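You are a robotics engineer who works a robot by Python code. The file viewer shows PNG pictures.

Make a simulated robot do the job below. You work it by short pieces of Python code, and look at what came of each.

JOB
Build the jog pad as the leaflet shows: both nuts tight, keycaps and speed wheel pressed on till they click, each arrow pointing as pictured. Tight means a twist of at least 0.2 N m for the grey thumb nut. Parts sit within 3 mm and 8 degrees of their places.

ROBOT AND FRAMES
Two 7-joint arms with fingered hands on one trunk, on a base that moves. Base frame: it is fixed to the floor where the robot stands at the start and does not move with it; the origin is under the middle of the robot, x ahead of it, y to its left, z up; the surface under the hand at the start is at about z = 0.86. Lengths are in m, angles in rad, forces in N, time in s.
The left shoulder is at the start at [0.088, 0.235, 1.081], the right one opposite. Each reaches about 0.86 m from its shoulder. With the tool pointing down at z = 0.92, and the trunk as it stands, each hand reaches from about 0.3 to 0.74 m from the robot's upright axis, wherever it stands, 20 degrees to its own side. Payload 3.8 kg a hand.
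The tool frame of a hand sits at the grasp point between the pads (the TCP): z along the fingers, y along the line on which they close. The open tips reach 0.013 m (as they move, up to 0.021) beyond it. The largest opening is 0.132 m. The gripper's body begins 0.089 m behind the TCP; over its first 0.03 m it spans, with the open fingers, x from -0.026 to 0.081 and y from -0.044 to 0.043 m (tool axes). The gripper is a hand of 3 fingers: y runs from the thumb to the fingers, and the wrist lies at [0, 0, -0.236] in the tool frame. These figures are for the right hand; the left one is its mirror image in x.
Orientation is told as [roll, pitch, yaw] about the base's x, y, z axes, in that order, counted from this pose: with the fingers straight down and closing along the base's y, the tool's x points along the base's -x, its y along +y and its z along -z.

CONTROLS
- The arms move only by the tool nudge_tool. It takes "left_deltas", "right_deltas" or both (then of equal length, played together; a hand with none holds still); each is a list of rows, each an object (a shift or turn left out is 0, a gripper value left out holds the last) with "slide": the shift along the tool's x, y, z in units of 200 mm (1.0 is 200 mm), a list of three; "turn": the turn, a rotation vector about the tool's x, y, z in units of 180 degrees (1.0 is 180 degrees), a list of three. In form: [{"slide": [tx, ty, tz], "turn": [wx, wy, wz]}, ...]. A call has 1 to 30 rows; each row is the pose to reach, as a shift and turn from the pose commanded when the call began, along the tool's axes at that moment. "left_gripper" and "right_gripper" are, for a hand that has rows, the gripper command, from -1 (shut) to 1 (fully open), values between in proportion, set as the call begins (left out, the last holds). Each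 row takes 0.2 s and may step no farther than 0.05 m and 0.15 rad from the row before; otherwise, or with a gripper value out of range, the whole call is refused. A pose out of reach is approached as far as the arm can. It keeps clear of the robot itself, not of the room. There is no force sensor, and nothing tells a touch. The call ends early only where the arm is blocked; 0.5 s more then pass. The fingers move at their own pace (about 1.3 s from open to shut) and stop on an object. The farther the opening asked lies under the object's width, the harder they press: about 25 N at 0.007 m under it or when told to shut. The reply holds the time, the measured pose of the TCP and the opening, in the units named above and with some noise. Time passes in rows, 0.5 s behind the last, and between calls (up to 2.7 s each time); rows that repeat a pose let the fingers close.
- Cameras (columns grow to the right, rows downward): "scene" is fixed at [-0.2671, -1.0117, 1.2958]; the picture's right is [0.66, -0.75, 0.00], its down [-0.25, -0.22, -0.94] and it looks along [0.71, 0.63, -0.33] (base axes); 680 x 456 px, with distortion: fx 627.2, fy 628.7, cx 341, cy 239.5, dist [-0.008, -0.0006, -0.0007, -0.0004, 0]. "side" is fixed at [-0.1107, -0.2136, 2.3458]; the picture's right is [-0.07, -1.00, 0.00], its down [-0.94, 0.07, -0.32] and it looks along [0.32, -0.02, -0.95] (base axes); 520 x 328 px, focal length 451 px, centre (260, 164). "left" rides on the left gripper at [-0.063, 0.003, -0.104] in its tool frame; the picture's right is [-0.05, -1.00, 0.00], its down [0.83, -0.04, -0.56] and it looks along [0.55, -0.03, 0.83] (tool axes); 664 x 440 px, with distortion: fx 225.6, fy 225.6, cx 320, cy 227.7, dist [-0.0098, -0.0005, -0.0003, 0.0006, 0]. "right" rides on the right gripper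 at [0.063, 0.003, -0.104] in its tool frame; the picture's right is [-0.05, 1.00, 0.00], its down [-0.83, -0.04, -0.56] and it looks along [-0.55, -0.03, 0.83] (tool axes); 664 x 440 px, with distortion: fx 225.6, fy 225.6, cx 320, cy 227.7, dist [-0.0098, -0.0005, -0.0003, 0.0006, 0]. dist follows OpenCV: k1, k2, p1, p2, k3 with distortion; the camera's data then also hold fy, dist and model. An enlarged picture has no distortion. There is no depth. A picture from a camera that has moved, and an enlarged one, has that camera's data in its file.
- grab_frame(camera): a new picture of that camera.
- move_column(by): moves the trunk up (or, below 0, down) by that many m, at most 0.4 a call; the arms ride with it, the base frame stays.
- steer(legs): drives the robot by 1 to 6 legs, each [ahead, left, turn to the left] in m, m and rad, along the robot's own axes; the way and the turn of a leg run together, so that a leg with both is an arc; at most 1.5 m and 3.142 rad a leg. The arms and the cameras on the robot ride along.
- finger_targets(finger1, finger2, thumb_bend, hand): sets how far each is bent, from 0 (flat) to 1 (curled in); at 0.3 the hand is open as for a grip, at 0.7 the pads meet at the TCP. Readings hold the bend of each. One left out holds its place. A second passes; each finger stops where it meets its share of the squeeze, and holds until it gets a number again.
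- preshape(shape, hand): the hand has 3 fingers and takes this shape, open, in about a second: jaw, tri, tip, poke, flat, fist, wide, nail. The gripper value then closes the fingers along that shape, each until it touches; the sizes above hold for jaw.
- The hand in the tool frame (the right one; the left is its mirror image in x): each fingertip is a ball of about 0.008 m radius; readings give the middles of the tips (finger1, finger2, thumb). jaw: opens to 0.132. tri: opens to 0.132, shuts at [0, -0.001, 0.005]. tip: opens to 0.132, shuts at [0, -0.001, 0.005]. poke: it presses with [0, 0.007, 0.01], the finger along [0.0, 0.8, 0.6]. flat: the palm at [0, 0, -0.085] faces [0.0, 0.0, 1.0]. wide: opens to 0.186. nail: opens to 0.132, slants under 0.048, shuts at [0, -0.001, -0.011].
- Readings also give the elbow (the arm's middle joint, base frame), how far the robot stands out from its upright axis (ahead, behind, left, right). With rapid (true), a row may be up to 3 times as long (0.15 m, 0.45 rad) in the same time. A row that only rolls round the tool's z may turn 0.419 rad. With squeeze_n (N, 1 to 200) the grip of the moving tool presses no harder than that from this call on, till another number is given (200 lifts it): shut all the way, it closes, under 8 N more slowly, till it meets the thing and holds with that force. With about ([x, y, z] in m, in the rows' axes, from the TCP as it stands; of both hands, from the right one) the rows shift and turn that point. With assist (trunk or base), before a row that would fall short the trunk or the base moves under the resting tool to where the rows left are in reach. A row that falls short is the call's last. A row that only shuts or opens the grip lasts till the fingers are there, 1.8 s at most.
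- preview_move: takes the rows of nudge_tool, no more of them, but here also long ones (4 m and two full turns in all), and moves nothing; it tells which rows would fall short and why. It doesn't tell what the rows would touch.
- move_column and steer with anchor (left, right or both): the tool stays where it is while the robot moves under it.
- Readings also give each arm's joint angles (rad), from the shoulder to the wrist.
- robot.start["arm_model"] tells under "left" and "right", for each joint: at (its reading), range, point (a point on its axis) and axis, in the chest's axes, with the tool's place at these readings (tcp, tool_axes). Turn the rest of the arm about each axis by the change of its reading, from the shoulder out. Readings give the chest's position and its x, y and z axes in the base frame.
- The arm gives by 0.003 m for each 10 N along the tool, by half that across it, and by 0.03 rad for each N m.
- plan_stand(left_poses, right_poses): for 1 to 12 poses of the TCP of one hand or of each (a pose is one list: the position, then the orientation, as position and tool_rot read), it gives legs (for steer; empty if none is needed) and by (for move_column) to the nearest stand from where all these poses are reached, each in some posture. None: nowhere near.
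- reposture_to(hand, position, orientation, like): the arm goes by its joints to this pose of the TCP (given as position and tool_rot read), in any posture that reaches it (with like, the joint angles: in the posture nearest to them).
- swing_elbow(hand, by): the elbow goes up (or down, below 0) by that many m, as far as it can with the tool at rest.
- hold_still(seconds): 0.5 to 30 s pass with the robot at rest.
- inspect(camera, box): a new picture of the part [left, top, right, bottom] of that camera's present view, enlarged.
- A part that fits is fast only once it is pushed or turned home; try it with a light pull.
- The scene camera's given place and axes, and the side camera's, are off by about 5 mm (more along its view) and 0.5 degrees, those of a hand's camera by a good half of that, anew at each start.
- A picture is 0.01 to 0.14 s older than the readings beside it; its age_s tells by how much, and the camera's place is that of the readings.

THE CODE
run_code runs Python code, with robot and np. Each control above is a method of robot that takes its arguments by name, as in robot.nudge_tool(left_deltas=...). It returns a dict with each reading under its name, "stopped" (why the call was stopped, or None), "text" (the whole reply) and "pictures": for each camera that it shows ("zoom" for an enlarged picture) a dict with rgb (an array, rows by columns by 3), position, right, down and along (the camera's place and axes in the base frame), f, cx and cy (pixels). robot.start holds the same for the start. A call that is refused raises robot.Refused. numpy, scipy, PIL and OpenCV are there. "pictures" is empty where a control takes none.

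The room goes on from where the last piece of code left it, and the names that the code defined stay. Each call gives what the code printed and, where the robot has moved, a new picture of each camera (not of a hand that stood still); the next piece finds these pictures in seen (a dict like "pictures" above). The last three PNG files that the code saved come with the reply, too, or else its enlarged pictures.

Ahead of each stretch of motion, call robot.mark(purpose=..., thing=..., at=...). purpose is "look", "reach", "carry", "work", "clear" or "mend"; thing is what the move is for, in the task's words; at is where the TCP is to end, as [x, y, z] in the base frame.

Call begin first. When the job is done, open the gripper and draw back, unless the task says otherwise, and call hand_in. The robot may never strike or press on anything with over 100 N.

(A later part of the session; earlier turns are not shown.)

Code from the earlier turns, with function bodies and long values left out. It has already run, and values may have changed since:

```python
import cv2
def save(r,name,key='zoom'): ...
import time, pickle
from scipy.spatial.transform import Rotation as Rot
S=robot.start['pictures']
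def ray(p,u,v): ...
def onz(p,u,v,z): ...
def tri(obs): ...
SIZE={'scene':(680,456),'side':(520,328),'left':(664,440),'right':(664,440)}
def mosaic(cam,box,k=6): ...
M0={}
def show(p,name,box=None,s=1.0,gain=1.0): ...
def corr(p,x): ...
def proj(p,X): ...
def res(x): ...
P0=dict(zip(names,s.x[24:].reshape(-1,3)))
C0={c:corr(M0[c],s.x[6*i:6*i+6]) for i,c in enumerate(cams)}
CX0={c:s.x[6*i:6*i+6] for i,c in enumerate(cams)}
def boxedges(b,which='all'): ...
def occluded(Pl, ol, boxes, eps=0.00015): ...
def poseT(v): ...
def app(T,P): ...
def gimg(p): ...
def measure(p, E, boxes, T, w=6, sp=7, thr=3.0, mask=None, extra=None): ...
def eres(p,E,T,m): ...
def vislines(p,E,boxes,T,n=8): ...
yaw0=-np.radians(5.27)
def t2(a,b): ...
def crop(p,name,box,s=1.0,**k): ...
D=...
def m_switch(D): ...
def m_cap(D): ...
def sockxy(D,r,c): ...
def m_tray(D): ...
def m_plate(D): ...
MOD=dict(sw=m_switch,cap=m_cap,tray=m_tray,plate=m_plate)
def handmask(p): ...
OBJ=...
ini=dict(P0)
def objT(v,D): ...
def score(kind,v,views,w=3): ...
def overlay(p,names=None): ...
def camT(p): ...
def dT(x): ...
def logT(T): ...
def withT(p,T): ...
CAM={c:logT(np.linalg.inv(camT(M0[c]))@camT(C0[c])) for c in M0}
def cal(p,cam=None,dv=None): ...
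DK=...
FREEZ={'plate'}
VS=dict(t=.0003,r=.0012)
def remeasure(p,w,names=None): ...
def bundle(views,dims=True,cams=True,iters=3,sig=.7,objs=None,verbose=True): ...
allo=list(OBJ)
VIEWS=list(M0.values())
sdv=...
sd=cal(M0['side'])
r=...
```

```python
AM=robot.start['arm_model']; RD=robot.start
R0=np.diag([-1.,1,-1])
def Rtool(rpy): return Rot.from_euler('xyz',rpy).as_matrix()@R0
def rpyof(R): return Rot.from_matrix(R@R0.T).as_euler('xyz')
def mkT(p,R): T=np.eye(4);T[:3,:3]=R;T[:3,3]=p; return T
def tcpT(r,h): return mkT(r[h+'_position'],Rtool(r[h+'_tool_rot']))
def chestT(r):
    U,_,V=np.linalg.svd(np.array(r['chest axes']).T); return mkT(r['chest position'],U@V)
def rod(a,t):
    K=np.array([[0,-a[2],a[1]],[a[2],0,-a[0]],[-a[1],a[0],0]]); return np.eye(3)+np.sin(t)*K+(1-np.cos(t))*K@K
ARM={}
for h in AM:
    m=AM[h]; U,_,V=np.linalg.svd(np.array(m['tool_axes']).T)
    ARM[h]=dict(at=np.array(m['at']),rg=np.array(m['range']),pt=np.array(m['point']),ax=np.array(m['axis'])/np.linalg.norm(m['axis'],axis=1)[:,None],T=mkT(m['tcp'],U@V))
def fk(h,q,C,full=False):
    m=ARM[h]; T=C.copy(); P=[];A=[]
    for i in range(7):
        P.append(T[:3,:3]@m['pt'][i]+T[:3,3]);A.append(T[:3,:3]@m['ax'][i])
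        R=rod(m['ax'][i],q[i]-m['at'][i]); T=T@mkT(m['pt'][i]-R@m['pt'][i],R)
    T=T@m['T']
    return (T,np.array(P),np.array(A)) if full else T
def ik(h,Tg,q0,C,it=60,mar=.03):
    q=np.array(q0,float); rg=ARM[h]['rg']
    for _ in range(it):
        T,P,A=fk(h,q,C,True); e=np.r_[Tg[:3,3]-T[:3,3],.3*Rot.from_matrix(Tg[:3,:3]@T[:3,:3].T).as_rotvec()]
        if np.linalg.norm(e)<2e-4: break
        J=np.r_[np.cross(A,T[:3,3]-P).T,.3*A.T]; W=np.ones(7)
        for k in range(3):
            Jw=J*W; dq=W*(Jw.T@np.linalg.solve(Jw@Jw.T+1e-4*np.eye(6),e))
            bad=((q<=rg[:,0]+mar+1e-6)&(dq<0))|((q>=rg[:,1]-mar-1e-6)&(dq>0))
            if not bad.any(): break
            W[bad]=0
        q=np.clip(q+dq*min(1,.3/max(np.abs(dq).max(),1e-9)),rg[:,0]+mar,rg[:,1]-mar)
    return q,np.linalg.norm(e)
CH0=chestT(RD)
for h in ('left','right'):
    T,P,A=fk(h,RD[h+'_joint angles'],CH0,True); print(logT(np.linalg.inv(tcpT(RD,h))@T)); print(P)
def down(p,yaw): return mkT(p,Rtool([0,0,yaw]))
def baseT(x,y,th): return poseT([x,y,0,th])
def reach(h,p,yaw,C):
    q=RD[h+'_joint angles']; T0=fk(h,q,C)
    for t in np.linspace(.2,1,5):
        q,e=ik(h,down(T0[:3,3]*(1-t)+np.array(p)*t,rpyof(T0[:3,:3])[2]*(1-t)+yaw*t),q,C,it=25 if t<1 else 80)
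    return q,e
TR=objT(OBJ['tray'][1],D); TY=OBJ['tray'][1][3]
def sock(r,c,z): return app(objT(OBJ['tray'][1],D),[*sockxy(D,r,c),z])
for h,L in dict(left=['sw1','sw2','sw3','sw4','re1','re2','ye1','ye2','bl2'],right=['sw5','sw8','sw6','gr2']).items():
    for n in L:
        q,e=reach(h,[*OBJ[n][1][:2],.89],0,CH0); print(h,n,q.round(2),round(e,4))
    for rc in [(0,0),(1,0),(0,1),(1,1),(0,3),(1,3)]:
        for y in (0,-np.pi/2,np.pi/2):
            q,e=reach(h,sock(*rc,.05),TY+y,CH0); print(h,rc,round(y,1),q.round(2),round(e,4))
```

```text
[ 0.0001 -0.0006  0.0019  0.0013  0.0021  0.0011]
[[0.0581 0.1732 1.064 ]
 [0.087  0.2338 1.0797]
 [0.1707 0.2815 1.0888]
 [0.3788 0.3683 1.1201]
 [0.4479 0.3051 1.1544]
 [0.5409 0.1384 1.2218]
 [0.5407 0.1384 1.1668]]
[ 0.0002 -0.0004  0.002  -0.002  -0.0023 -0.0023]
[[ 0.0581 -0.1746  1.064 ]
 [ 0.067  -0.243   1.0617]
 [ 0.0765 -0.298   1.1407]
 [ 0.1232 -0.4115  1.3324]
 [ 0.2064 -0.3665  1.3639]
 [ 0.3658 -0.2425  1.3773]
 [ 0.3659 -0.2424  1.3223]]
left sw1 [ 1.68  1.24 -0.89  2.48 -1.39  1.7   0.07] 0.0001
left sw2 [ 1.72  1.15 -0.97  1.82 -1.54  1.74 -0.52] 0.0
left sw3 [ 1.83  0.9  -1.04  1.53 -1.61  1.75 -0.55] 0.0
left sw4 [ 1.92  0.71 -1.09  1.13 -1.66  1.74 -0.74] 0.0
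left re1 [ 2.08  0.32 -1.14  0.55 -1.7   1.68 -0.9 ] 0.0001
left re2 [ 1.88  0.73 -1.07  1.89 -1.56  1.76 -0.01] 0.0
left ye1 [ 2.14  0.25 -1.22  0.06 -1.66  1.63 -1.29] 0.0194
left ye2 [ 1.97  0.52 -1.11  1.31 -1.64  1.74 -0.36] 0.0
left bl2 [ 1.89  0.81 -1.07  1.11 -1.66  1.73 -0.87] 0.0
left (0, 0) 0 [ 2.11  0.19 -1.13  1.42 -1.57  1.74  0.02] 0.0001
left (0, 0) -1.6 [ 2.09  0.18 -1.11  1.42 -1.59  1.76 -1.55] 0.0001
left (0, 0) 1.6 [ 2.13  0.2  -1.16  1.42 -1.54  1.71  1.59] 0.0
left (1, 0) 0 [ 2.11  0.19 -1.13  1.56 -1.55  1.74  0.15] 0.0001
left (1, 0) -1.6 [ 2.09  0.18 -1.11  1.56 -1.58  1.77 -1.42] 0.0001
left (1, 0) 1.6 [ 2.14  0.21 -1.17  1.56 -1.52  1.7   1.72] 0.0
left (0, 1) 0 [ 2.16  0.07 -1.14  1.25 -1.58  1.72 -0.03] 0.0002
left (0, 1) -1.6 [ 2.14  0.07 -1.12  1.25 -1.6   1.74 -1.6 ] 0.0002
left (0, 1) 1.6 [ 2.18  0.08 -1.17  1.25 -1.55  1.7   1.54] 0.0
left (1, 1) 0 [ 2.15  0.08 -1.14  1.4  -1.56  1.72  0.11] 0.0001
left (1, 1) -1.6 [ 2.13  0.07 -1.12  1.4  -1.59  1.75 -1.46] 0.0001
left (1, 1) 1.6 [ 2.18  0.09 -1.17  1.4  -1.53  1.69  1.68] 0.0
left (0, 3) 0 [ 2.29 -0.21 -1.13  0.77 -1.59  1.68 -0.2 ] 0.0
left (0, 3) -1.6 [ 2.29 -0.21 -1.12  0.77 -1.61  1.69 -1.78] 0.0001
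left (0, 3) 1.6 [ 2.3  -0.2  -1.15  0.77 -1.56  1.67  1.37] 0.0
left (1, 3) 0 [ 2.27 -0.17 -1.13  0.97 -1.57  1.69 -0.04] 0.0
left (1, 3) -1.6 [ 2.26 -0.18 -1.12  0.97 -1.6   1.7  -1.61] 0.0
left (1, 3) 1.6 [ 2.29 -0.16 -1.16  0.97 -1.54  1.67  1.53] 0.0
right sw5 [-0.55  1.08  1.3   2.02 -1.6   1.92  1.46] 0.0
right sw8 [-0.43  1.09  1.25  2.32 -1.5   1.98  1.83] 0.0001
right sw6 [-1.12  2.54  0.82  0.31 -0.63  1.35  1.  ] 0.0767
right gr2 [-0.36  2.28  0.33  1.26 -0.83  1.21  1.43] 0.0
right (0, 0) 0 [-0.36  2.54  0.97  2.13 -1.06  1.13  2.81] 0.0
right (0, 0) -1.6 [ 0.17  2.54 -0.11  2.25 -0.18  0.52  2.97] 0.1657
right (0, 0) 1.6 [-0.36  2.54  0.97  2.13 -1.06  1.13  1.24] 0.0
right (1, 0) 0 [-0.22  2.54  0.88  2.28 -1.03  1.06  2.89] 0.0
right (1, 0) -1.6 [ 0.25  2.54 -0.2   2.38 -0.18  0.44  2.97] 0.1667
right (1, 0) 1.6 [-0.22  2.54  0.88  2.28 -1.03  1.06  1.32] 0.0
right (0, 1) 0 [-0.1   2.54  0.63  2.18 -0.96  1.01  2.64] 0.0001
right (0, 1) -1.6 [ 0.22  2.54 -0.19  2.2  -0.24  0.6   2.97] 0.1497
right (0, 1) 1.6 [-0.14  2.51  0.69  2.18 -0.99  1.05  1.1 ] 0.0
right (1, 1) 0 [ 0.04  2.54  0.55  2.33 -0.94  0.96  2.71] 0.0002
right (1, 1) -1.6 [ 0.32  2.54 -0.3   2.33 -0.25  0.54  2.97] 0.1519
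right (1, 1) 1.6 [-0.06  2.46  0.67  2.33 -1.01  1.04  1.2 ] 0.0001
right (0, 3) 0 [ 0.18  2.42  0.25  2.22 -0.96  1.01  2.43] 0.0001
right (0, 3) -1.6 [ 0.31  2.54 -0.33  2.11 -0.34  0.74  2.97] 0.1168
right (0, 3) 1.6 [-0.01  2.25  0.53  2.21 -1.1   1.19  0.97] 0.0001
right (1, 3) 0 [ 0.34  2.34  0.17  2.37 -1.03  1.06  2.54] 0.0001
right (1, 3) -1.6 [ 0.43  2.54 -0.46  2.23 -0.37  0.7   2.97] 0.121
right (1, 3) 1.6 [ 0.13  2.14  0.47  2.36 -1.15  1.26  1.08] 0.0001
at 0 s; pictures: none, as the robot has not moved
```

```python
from scipy.spatial.transform import Slerp
from scipy.interpolate import interp1d
CMD={h:tcpT(RD,h) for h in('left','right')}
CMD['left']=down(RD['left_position'],0.);CMD['right']=down(RD['right_position'],0.)
LOG=[]
def gv(w): return float(np.clip(w/.066-1,-1,1))
def vec(T,ref=None):
    a=rpyof(T[:3,:3])
    if ref is not None: a[2]=ref+(a[2]-ref+np.pi)%(2*np.pi)-np.pi
    return np.r_[T[:3,3],a]
def unvec(v): return mkT(v[:3],Rtool(v[3:]))
YAW={'left':0.,'right':0.}
def cur(h): return vec(CMD[h],YAW[h])
def W(p,yaw,roll=0,pitch=0): return np.r_[p[:3],roll,pitch,yaw]
def dense(h,wps,rad=.02):
    V=[cur(h)]+[np.array(w,float) for w in wps]; P=[V[0]]
    for i in range(1,len(V)-1):
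        a,b,c=V[i-1],V[i],V[i+1]; la=max(np.linalg.norm((b-a)[:3]),1e-6); lc=max(np.linalg.norm((c-b)[:3]),1e-6)
        p0=b+(a-b)*min(.5,rad/la); p2=b+(c-b)*min(.5,rad/lc)
        for t in np.linspace(0,1,12): P.append((1-t)**2*p0+2*t*(1-t)*b+t*t*p2)
    P.append(V[-1]); P=np.array(P); return P
def plen(P,vt,vr):
    d=np.diff(P,axis=0); return np.r_[0,np.cumsum(np.maximum(np.maximum(np.linalg.norm(d[:,:3],axis=1)/vt,np.linalg.norm(d[:,3:],axis=1)/vr),1e-9))]
def prof(n,ease):
    v=np.minimum(1,np.minimum((np.arange(n)+.8)/ease,(n-np.arange(n)-.3)/ease)); return np.cumsum(v)
def nrows(P,vt,vr,ease):
    L=plen(P,vt,vr)[-1]; n=1
    while prof(n,ease)[-1]<L: n+=1
    return n
def torows(h,Vs):
    Ti=np.linalg.inv(CMD[h]); rows=[]
    for v in Vs:
        d=logT(Ti@unvec(v)); rows.append(dict(slide=[float(x) for x in d[:3]/.2],turn=[float(x) for x in d[3:]/np.pi]))
    return rows
def plan(left=None,right=None,vt=.042,vr=.14,ease=2.5,rad=.025,n=None):
    Ps={h:dense(h,w,rad) for h,w in(('left',left),('right',right)) if w is not None}
    n=max([nrows(P,vt,vr,ease) for P in Ps.values()]+[n or 1]); out={}
    for h,P in Ps.items():
        s=plen(P,vt,vr); u=prof(n,ease); out[h]=interp1d(s,P,axis=0)(np.clip(u/u[-1]*s[-1],0,s[-1]))
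    return out
def preview(**k):
    pl=plan(**k); r=robot.preview_move(**{h+'_deltas':torows(h,V[:30]) for h,V in pl.items()}); print({h:len(V) for h,V in pl.items()},r['text']); return r
def report(r,hs=('left','right')):
    for h in hs:
        e=logT(np.linalg.inv(CMD[h])@tcpT(r,h)); ew=CMD[h][:3,:3]@e[:3]; er=CMD[h][:3,:3]@e[3:]
        print(h,'t',r['t'],'pos',np.array(r[h+'_position']),'rot',np.array(r[h+'_tool_rot']),'err mm',(ew*1e3).round(1),'mrad',(er*1e3).round(0),'w',r[h+'_gripper_width'],'bend',r[h+'_bend'],'\n   tips',(np.array(r[h+'_fingertips'])*1e3).round(1).tolist(),'q',np.round(r[h+'_joint angles'],2).tolist())
    if r['stopped']: print('STOPPED',r['stopped'],r['text'])
def run(pl,lg=None,rg=None,quiet=False,**kw):
    global RD
    n=len(next(iter(pl.values())))
    for i in range(0,n,30):
        a={h+'_deltas':torows(h,V[i:i+30]) for h,V in pl.items()}
        if i==0:
            if lg is not None: a['left_gripper']=gv(lg)
            if rg is not None: a['right_gripper']=gv(rg)
        r=robot.nudge_tool(**a,**kw); RD=r; LOG.append({k:v for k,v in r.items() if k!='pictures'})
        for h,V in pl.items():
            v=V[i:i+30][-1]; CMD[h]=unvec(v); YAW[h]=v[5]
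        if r['stopped']: break
    if not quiet or r['stopped']: report(r,pl.keys())
    return r
def go(left=None,right=None,lg=None,rg=None,vt=.042,vr=.14,ease=2.5,rad=.025,n=None,**kw):
    return run(plan(left,right,vt,vr,ease,rad,n),lg,rg,**kw)
rad=np.radians
preview(right=[W([*OBJ['sw8'][1][:2],.935],OBJ['sw8'][1][3]),W([*OBJ['sw8'][1][:2],.885],OBJ['sw8'][1][3])],left=[W([*OBJ['sw3'][1][:2],.935],OBJ['sw3'][1][3])])
preview(left=[W([*OBJ['sw3'][1][:2],.935],OBJ['sw3'][1][3]),W(sock(0,1,.07),TY+np.pi/2)])
preview(left=[W(sock(0,3,.06),TY+np.pi/2)])
preview(left=[W(sock(1,3,.06),TY-np.pi/2)])
preview(right=[W([*OBJ['sw5'][1][:2],.885],OBJ['sw5'][1][3]+np.pi/2)])
```

```text
{'left': 12, 'right': 12} every row is in reach
left fingertips at the last pose, as now bent (base frame): [[0.515, 0.188, 0.93], [0.499, 0.17, 0.93], [0.619, 0.081, 0.931]]
right fingertips at the last pose, as now bent (base frame): [[0.135, -0.472, 0.879], [0.146, -0.451, 0.879], [0.27, -0.535, 0.88]]
{'left': 17} left hand would fall short: row 15, 16, 17 (row 15: the arm would meet the other arm; short by 0.034 m and 0.052 rad; the last pose is in reach with the trunk moved by 0.05 m; with assist the robot looks for a place from which the rows are in reach)
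left fingertips at the last pose, as now bent (base frame): [[0.313, -0.191, 0.923], [0.311, -0.215, 0.923], [0.461, -0.217, 0.924]]
{'left': 13} left hand would fall short: row 9, 10, 11, 12, 13 (row 9: the arm would meet the other arm; short by 0.01 m and 0.035 rad; the last pose is in reach with the trunk moved by 0.05 m; with assist the robot looks for a place from which the rows are in reach)
left fingertips at the last pose, as now bent (base frame): [[0.306, -0.267, 0.913], [0.304, -0.291, 0.913], [0.454, -0.293, 0.914]]
{'left': 14} left hand would fall short: row 9, 10, 11, 12, 13, 14 (row 9: the arm would meet the other arm; short by 0.012 m and 0.035 rad; the last pose is in reach with the trunk moved by 0.05 m; with assist the robot looks for a place from which the rows are in reach)
left fingertips at the last pose, as now bent (base frame): [[0.412, -0.301, 0.913], [0.414, -0.277, 0.913], [0.264, -0.275, 0.914]]
{'right': 14} every row is in reach
right fingertips at the last pose, as now bent (base frame): [[0.116, -0.611, 0.879], [0.114, -0.587, 0.879], [0.264, -0.589, 0.88]]
at 0 s; pictures: scene, side
```

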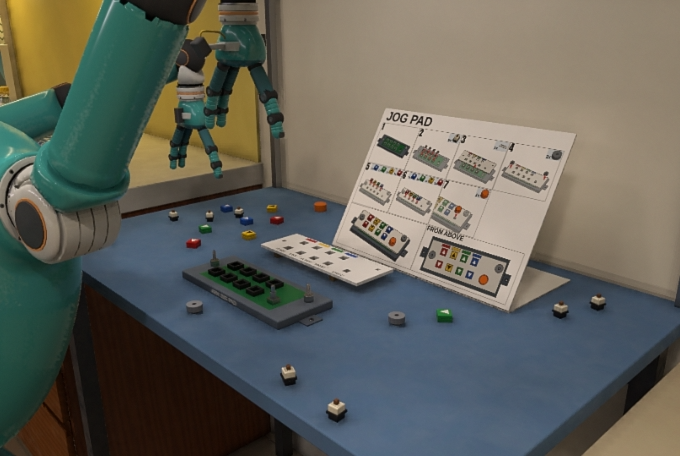

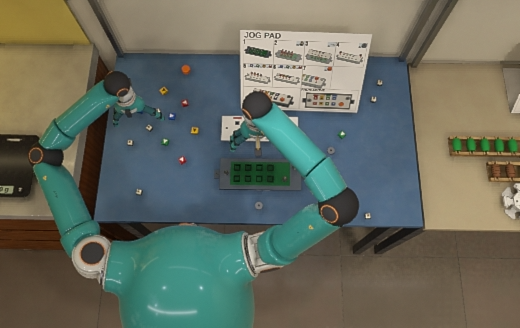

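```python
def mark(purpose,thing,at): robot.mark(purpose=purpose,thing=thing,at=[float(x) for x in at[:3]])
a=W([*OBJ['sw8'][1][:2],.925],OBJ['sw8'][1][3]); b=W([*OBJ['sw3'][1][:2],.925],OBJ['sw3'][1][3])
mark('reach','switch',a)
r=go(right=[a+[0,0,.04,0,0,0],a],left=[b],lg=.034,rg=.034)
print(r['text'])
for c in('left','right'):
    print(c,logT(np.linalg.inv(tcpT(robot.start,c))@camT(S[c])),logT(np.linalg.inv(tcpT(r,c))@camT(r['pictures'][c])) if c in r['pictures'] else None)
```

```text
left t 3.8 pos [0.5615 0.1306 0.9232] rot [0.003 0.    0.852] err mm [-0.   0.6 -1.8] mrad [2. 2. 3.] w 0.0334 bend [0.6, 0.6, 0.6] 
   tips [[-12.4, 25.1, 5.5], [12.6, 24.5, 5.0], [0.3, -25.4, 5.2]] q [1.98, 0.95, -1.19, 1.51, -1.48, 1.7, 0.29]
right t 3.8 pos [ 0.2058 -0.498   0.9216] rot [ 0.    -0.005  1.055] err mm [ 1.5 -0.1 -3.4] mrad [ 4. -2.  0.] w 0.0336 bend [0.6, 0.6, 0.6] 
   tips [[11.4, 25.0, 5.4], [-12.1, 24.7, 4.9], [-0.1, -25.9, 5.0]] q [-0.77, 1.18, 1.44, 2.28, -1.37, 1.77, 0.74]
t: 3.8
left_position: [0.5615, 0.1306, 0.9232]
left_tool_rot: [0.003, 0.0, 0.852]
left_gripper_width: 0.0334
left_shape: jaw
left_bend: [0.6, 0.6, 0.6]
left_fingertips: [[-0.0124, 0.0251, 0.0055], [0.0126, 0.0245, 0.005], [0.0003, -0.0254, 0.0052]]
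left_joint angles: [1.976, 0.948, -1.19, 1.508, -1.475, 1.698, 0.291]
left_elbow: [0.3801, 0.3648, 1.1201]
right_position: [0.2058, -0.498, 0.9216]
right_tool_rot: [0.0, -0.005, 1.055]
right_gripper_width: 0.0336
right_shape: jaw
right_bend: [0.6, 0.6, 0.6]
right_fingertips: [[0.0114, 0.025, 0.0054], [-0.0121, 0.0247, 0.0049], [-0.0001, -0.0259, 0.005]]
right_joint angles: [-0.773, 1.185, 1.44, 2.283, -1.368, 1.77, 0.744]
right_elbow: [-0.0839, -0.5367, 1.0918]
left joints allow a turn about the tool's z of: [3.142, -2.618]
right joints allow a turn about the tool's z of: [2.269, -3.665]
trunk travel left (down, up): [-0.375, 0.107]
robot x, y, heading: [0.0004, -0.0004, 0.003]
stands out: [0.625, 0.28, 0.432, 0.6]
chest position: [0.0397, -0.0002, 1.0775]
chest axes: [[0.895, 0.0, -0.4461], [0.0, 1.0, 0.0], [0.4461, 0.0, 0.895]]
left [-0.0632  0.0019 -0.1042 -0.4547  0.4768 -1.5691] None
right [ 0.0623  0.0021 -0.1034 -0.4548 -0.4769  1.5682] None
at 4 s; pictures: scene, right, left, side
```

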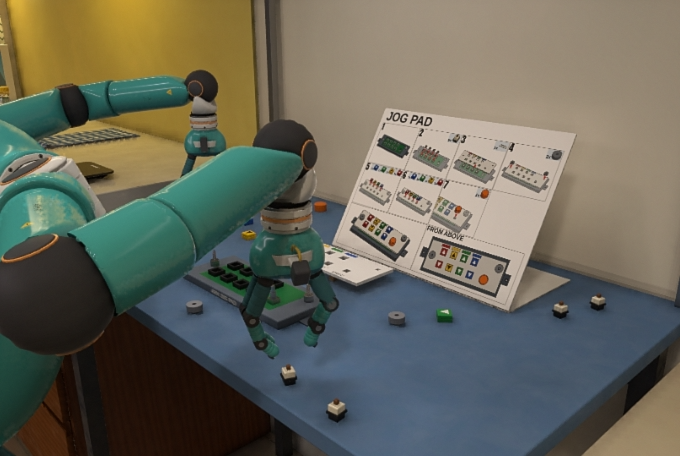

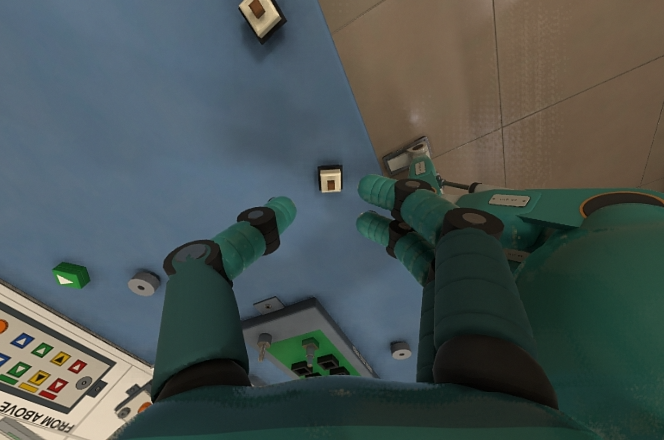

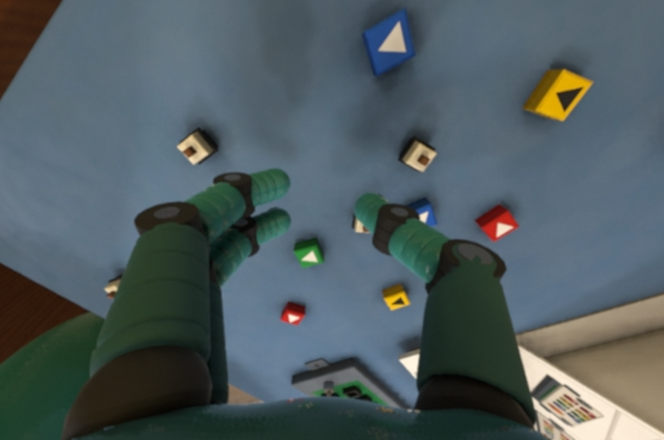

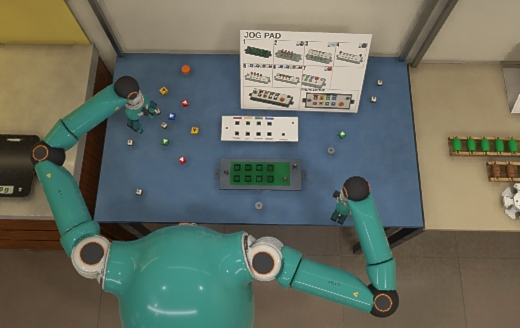

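```python
def snap(cam,box=None,k=None):
    W_,H_=SIZE[cam]
    if box is None: box=[0,0,W_,H_]
    z=robot.inspect(camera=cam,box=[int(round(b)) for b in box])['pictures']['zoom']; z=dict(z); z['cam']=cam; return z
z=snap('side',[110,80,200,160]); crop(cal(z),'a.png',[0,0,520,328],s=2,step=0,lines=overlay(cal(z)))
z=snap('left',[230,100,480,270]); crop(cal(z),'b.png',[0,0,664,440],s=1.6,step=0,lines=overlay(cal(z)))
z=snap('scene',[150,140,290,250]); crop(cal(z),'c.png',[0,0,680,455],s=1.6,step=0,lines=overlay(cal(z)))
for c in('left','right'):
    print(c,logT(np.linalg.inv(tcpT(RD,c))@camT(seen[c])))
```

```text
left [-0.0622  0.0032 -0.1058 -0.4526  0.4765 -1.5704]
right [ 0.0647  0.0029 -0.1037 -0.4535 -0.475   1.572 ]
at 4 s; pictures: a.png, b.png, c.png
```

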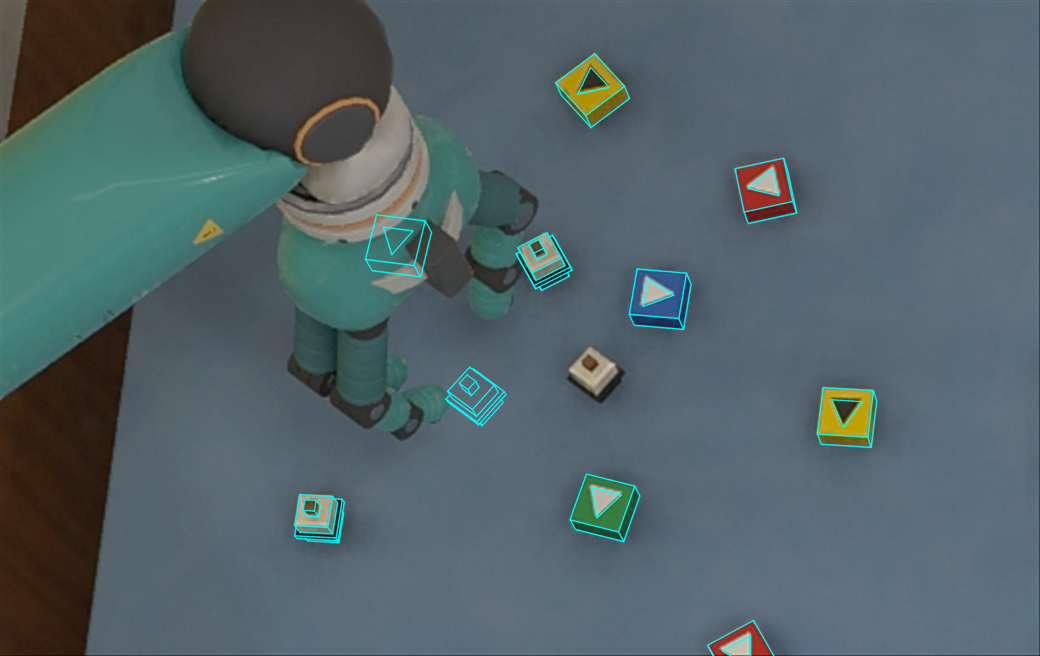

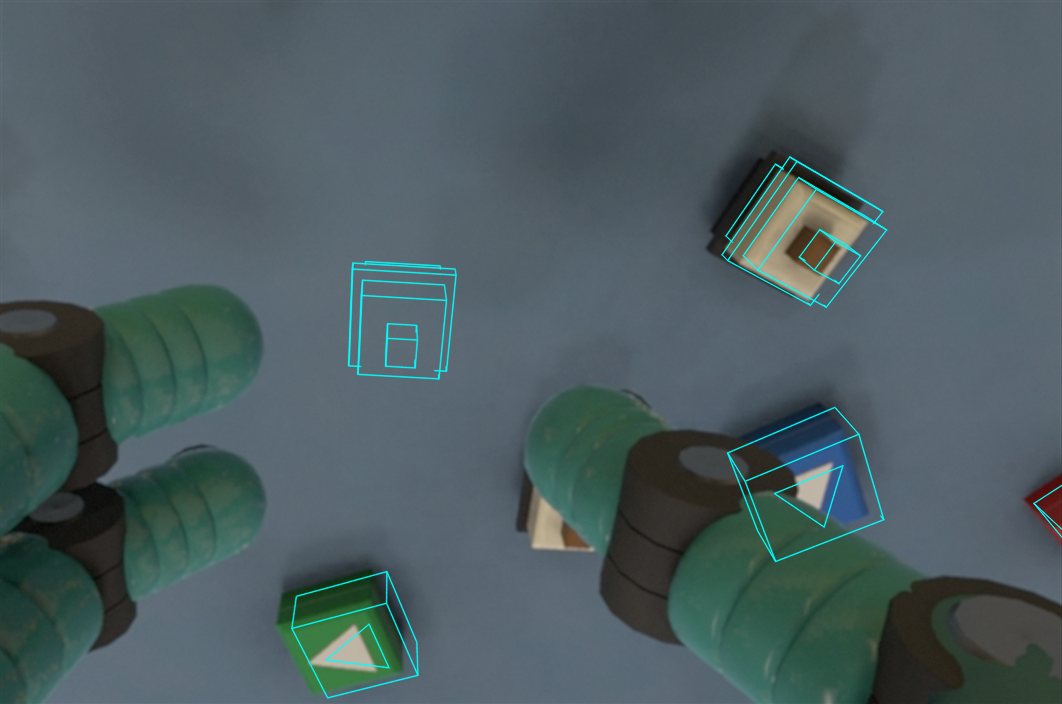

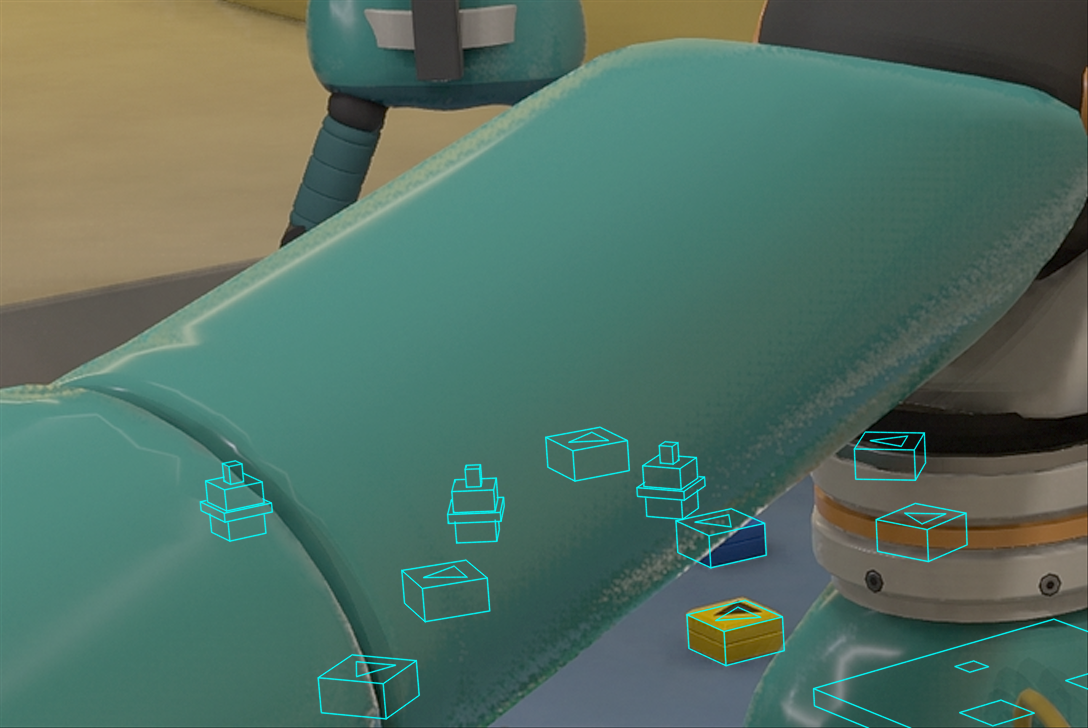

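```python
for i in range(3):
    t0=time.time(); g=robot.grab_frame(camera='right'); print(round(time.time()-t0,1),g.get('t'),g.get('right_position'),g['pictures']['right']['position'],g['pictures']['right']['along'],g['pictures']['right']['age_s'],g['text'][:200])
for i in range(2):
    g=robot.inspect(camera='right',box=[270,140,390,220]); print(g.keys(),g['pictures']['zoom']['position'])
print(seen['right']['position'])
g=robot.preview_move(right_deltas=[dict(slide=[0,0,0])]); print(g.keys(),g['text'])
z=snap('scene',[225,265,360,385]); crop(cal(z),'a.png',[0,0,680,455],s=2,step=0,lines=overlay(cal(z),['sw8']))
```

```text
1.4 None None [ 0.1711 -0.5533  1.025 ] [ 0.2995  0.4724 -0.8289] 0.047 taken
0.9 None None [ 0.1711 -0.5533  1.025 ] [ 0.2995  0.4724 -0.8289] 0.047 taken
0.7 None None [ 0.1711 -0.5533  1.025 ] [ 0.2995  0.4724 -0.8289] 0.047 taken
dict_keys(['stopped', 'text', '5.50 times; it has an f, cx and cy of its own', 'pictures']) [ 0.1711 -0.5533  1.025 ]
dict_keys(['stopped', 'text', '5.50 times; it has an f, cx and cy of its own', 'pictures']) [ 0.1711 -0.5533  1.025 ]
[ 0.1711 -0.5533  1.025 ]
dict_keys(['stopped', 'text', 'every row is in reach', 'right fingertips at the last pose, as now bent (base frame)', 'pictures']) every row is in reach
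right fingertips at the last pose, as now bent (base frame): [[0.177, -0.496, 0.919], [0.189, -0.475, 0.919], [0.227, -0.511, 0.919]]
at 4 s; pictures: scene, side, a.png
```

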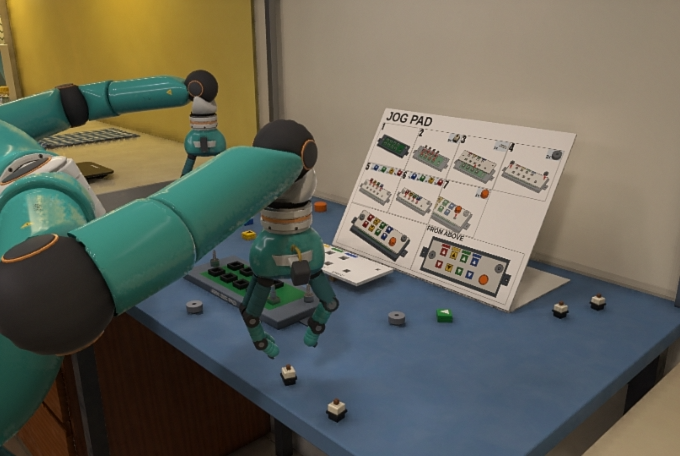

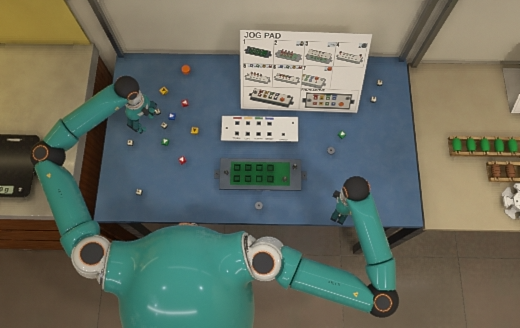

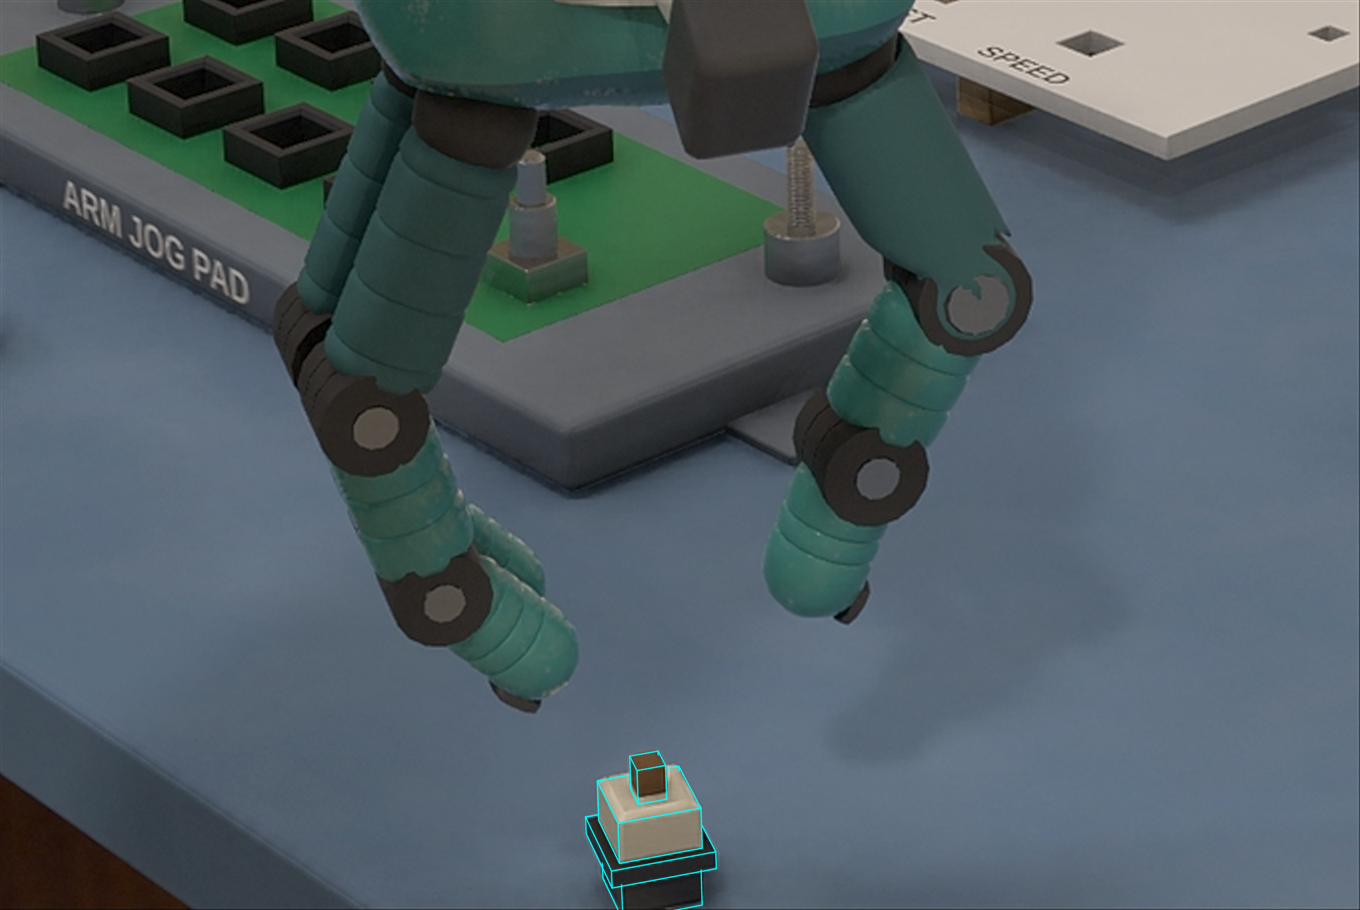

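```python
zs1=z
V1r=mosaic('right',[40,0,450,385],4); V1l=mosaic('left',[90,0,610,400],3); V1s=mosaic('side',[110,55,345,200],5)
crop(cal(V1r),'a.png',[0,0,1640,1540],s=.9,lines=overlay(cal(V1r)))
crop(cal(V1l),'b.png',[0,0,1560,1200],s=.9,lines=overlay(cal(V1l)))
```

```text
at 4 s; pictures: a.png, b.png
```

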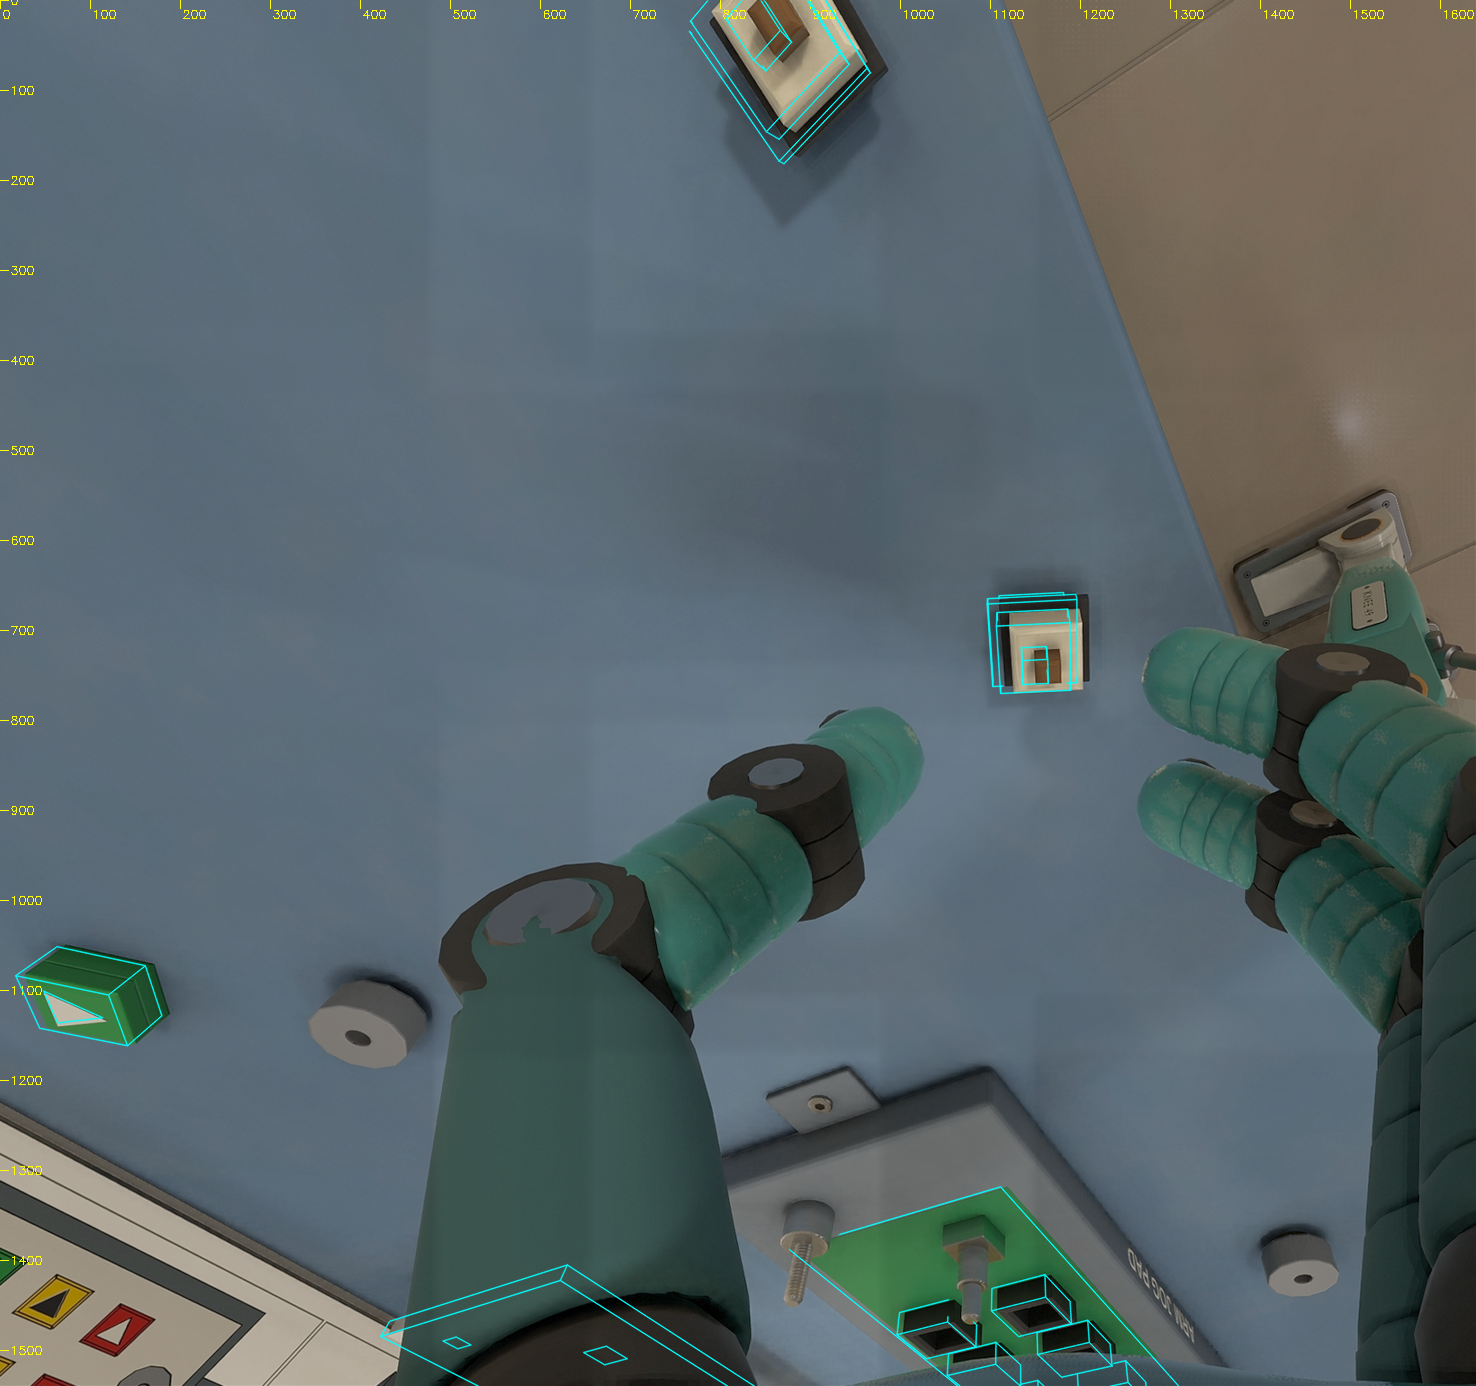

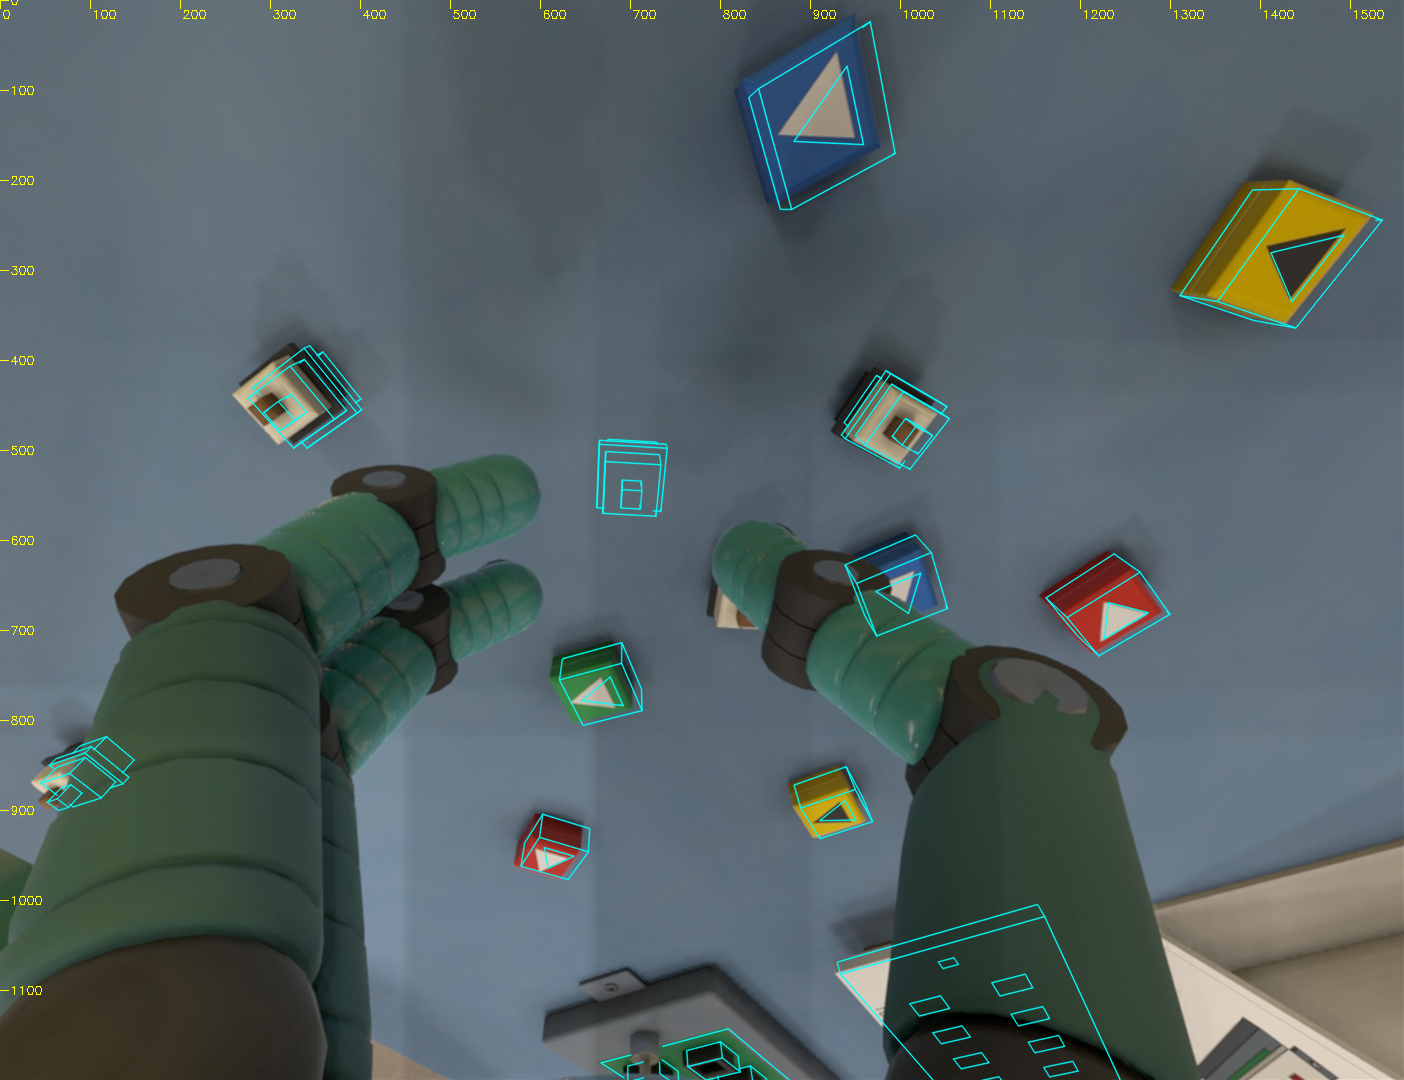

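```python
D['ca']=.0128
def m_cap(D):
    B=[(0,0,0,D['cz'],D['ch'],D['ch'])]; z=D['ca']
    a,b,c=(D['ct'],0,z),(-D['cb'],D['cw'],z),(-D['cb'],-D['cw'],z)
    return boxedges(B[0],'tbv')+[[a,b],[b,c],[c,a]],B
MOD['cap']=m_cap; DK['cap'].append('ca')
def handmask(p):
    im=cv2.GaussianBlur(p['rgb'],(0,0),2); h=cv2.cvtColor(im,cv2.COLOR_RGB2HSV); lo=71 if p['cam']=='left' else 75
    m=((h[...,0]>lo)&(h[...,0]<96)&(h[...,1]>60)).astype(np.uint8)
    m=cv2.morphologyEx(m,cv2.MORPH_OPEN,np.ones((9,9),np.uint8))
    return cv2.dilate(m,np.ones((15,15),np.uint8))>0
def grads(p):
    if '_G' not in p:
        g=cv2.GaussianBlur(gimg(p),(0,0),1.5); gx=cv2.Sobel(g,cv2.CV_32F,1,0)/8; gy=cv2.Sobel(g,cv2.CV_32F,0,1)/8
        k=~p['mask'] if 'mask' in p else 1
        p['_G']=np.stack([(gx*gx).sum(2)*k,(gx*gy).sum(2)*k,(gy*gy).sum(2)*k],-1)
    return p['_G']
def samples(q,kind,T,sp=8):
    E,B=MOD[kind](D); E=np.array(E,float); Ew=app(T,E); e2=proj(q,Ew); L=np.linalg.norm(e2[:,1]-e2[:,0],axis=1); P=[];Tg=[]
    for i in np.where((L>5)&(((Ew-q['position'])@q['along'])>.01).all(1))[0]:
        n=int(np.clip(L[i]/sp,1,20)); t=.1+.8*(np.arange(n)+.5)/n; P.append(E[i,0]+np.outer(t,E[i,1]-E[i,0])); Tg.append(np.tile((E[i,1]-E[i,0])/np.linalg.norm(E[i,1]-E[i,0]),(n,1)))
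    if not P: return np.zeros((0,3)),np.zeros((0,3))
    P=np.concatenate(P);Tg=np.concatenate(Tg); k=~occluded(P,app(np.linalg.inv(T),q['position']),B)
    return app(T,P[k]),Tg[k]@T[:3,:3].T
def gscore(p,q,P,Tg,offs):
    G=grads(p); H_,W_=G.shape[:2]; t=proj(q,P+Tg*1e-4)-proj(q,P); t/=np.linalg.norm(t,axis=1)[:,None]; nx,ny=-t[:,1],t[:,0]
    uv=np.rint(proj(q,P[None]+offs[:,None])).astype(int); ok=(uv[...,0]>=0)&(uv[...,0]<W_)&(uv[...,1]>=0)&(uv[...,1]<H_)
    g=G[uv[...,1].clip(0,H_-1),uv[...,0].clip(0,W_-1)]
    a=np.sqrt(np.maximum(g[...,0]*nx*nx+2*g[...,1]*nx*ny+g[...,2]*ny*ny,0)); b=np.sqrt(np.maximum(g[...,0]*ny*ny-2*g[...,1]*nx*ny+g[...,2]*nx*nx,0))
    return (np.sqrt(np.maximum(a-b,0))*ok).sum(1)
def grid(r,st,rz=0):
    a=np.arange(-r,r+1e-9,st); z=np.arange(-rz,rz+1e-9,st) if rz else [0.]
    return np.array(np.meshgrid(a,a,z)).reshape(3,-1).T
def prep(p,objs):
    p['mask']=handmask(p); gimg(p); grads(p); p['objs']=list(objs); p['ms']={}; p['T0']=camT(p)
    if p['cam'] in('left','right'): p['dv']=np.zeros(6)
    return p
def align(p,names=None,r=.004,rz=.002,st=.0004):
    q=cal(p); S_=[samples(q,OBJ[n][0],objT(OBJ[n][1],D),12) for n in (names or p['objs'])]
    P=np.concatenate([s[0] for s in S_]);Tg=np.concatenate([s[1] for s in S_]); uv=proj(q,P); H_,W_=p['rgb'].shape[:2]
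    k=(uv[:,0]>-40)&(uv[:,0]<W_+40)&(uv[:,1]>-40)&(uv[:,1]<H_+40); P,Tg=P[k],Tg[k]
    if len(P)>700: i=np.random.default_rng(0).choice(len(P),700,replace=False); P,Tg=P[i],Tg[i]
    o=grid(r,st,rz); s=gscore(p,q,P,Tg,o); b=o[s.argmax()]
    p['dv'][:3]-=p['T0'][:3,:3].T@b; return -b,s.max()/np.median(s)
def find(ps,n,r=.004,st=.0004,dy=6,sy=2,rz=0):
    k,v=OBJ[n]; o=grid(r,st,rz); best=(-1,)
    for y in rad(np.arange(-dy,dy+1e-6,sy)):
        x=v.copy(); x[3]+=y; s=0
        for p in ps:
            q=cal(p); s=s+gscore(p,q,*samples(q,k,objT(x,D)),o)
        if s.max()>best[0]: x[:3]+=o[s.argmax()]; best=(s.max(),x,s.max()/np.median(s))
    OBJ[n][1]=best[1]; return best[1]-v,best[2]
# the shifted switch gets a new entry
OBJ['sw3_old']=OBJ.pop('sw3')
for p in VIEWS:
    p['objs']=['sw3_old' if n=='sw3' else n for n in p['objs']]
    if 'sw3' in p['ms']: p['ms']['sw3_old']=p['ms'].pop('sw3')
prep(V1s,['tray','plate','sw1','sw2','sw3','sw4','re1','re2','ye1','ye2','gr1','bl1'])
zz=snap('side',[110,80,200,160]); X=onz(cal(zz),590/2,363/2,D['zt']+.025); OBJ['sw3']=['sw',np.r_[X[:2],0,OBJ['sw3_old'][1][3]]]
print(find([V1s],'sw3',dy=20),OBJ['sw3'],OBJ['sw3_old'])
prep(V1r,['sw5','sw8','gr2','tray']); prep(V1l,['sw2','sw4','bl2','ye1','re1','re2','gr1','ye2']); prep(zs1,['sw8','tray','plate'])
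print(align(V1r),align(V1l))
VS.update(t=.0006,r=.002)
VIEWS+=[V1r,V1l,V1s,zs1]
for w,sg in ((7,2),(5,1.2),(4,.8),(3,.7)):
    for p in VIEWS: remeasure(p,w if p['cam'] in('left','right') else min(w,4))
    sdv=bundle(VIEWS,sig=sg,iters=2)
def state():
    print({k:round(float(v)*1000,2) for k,v in D.items()})
    for c in CAM: print(c,(CAM[c]*1000).round(2),(sdv[('c',c)]*1000).round(2))
    for p in VIEWS:
        if 'dv' in p: print(p['cam'],(p['dv']*1000).round(1))
state()
for n in('tray','sw3','sw8'): print(n,OBJ[n][1])
crop(cal(V1r),'a.png',[0,0,1640,1540],s=.9,lines=overlay(cal(V1r),V1r['objs']))
crop(cal(V1l),'b.png',[0,0,1560,1200],s=.9,lines=overlay(cal(V1l),V1l['objs']+['sw3']))
```

```text
(array([0.0008, 0.0008, 0.    , 0.1047]), np.float64(1.5548393082526242)) ['sw', array([0.5671, 0.078 , 0.    , 0.954 ])] ['sw', array([0.5615, 0.13  , 0.    , 0.8493])]
(array([ 0.0024, -0.0012, -0.    ]), np.float64(2.420259805911355)) (array([ 0.002 , -0.0028, -0.0004]), np.float64(2.717478278133078))
median res px 0.337 12541
median res px 0.317 12577
median res px 0.311 12588
median res px 0.302 12550
{'zt': 857.73, 'sl': 6.74, 'sf': 8.95, 'sc': 7.08, 'ss': 2.45, 'sz1': 7.78, 'sz2': 10.94, 'sz3': 18.6, 'sz4': 25.03, 'ch': 10.98, 'cz': 11.37, 'ct': 7.64, 'cb': 6.11, 'cw': 7.15, 'tz': 15.87, 'kz': 23.74, 'ko': 10.92, 'ki': 7.1, 'kx': 20.05, 'ky0': 80.03, 'kp': 38.06, 'px': 42.03, 'py0': -101.28, 'py1': 103.0, 'lx': 46.07, 'ly': 134.24, 'lt': 5.45, 'lh': 7.72, 'lky0': 80.14, 'hs': 5.82, 'hb': 3.56, 'hLy': 117.11, 'hRx': 24.03, 'hRy': -117.15, 'hSy': -83.14, 'ca': 13.18}
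right [-3.72  0.9  -2.37  3.76 -3.25 -4.05] [0.72 0.89 1.14 1.28 1.36 1.48]
left [-0.84  2.54  5.64  0.1  -0.96 -4.55] [0.79 0.93 1.13 1.28 1.37 1.48]
scene [-6.    2.32 -5.77 -0.9   0.71  4.09] [1.37 1.16 1.68 0.16 1.09 0.4 ]
side [ 0.26 -0.62  1.86  3.15  0.66  0.36] [1.31 1.21 2.24 0.66 0.72 1.11]
right [-0.2 -0.2 -0.1  0.8 -1.4 -0.7]
left [-0.6  0.1 -0.1 -0.   0.7 -1.8]
right [-0.1  0.3  0.   1.2 -0.4 -1.4]
left [ 0.6  0.2  0.3  0.1 -1.2 -0.6]
tray [ 0.3582 -0.251   0.     -0.0916]
sw3 [ 0.5641  0.0776 -0.      0.8468]
sw8 [ 0.2018 -0.4991  0.      1.0611]
at 4 s; pictures: a.png, b.png
```

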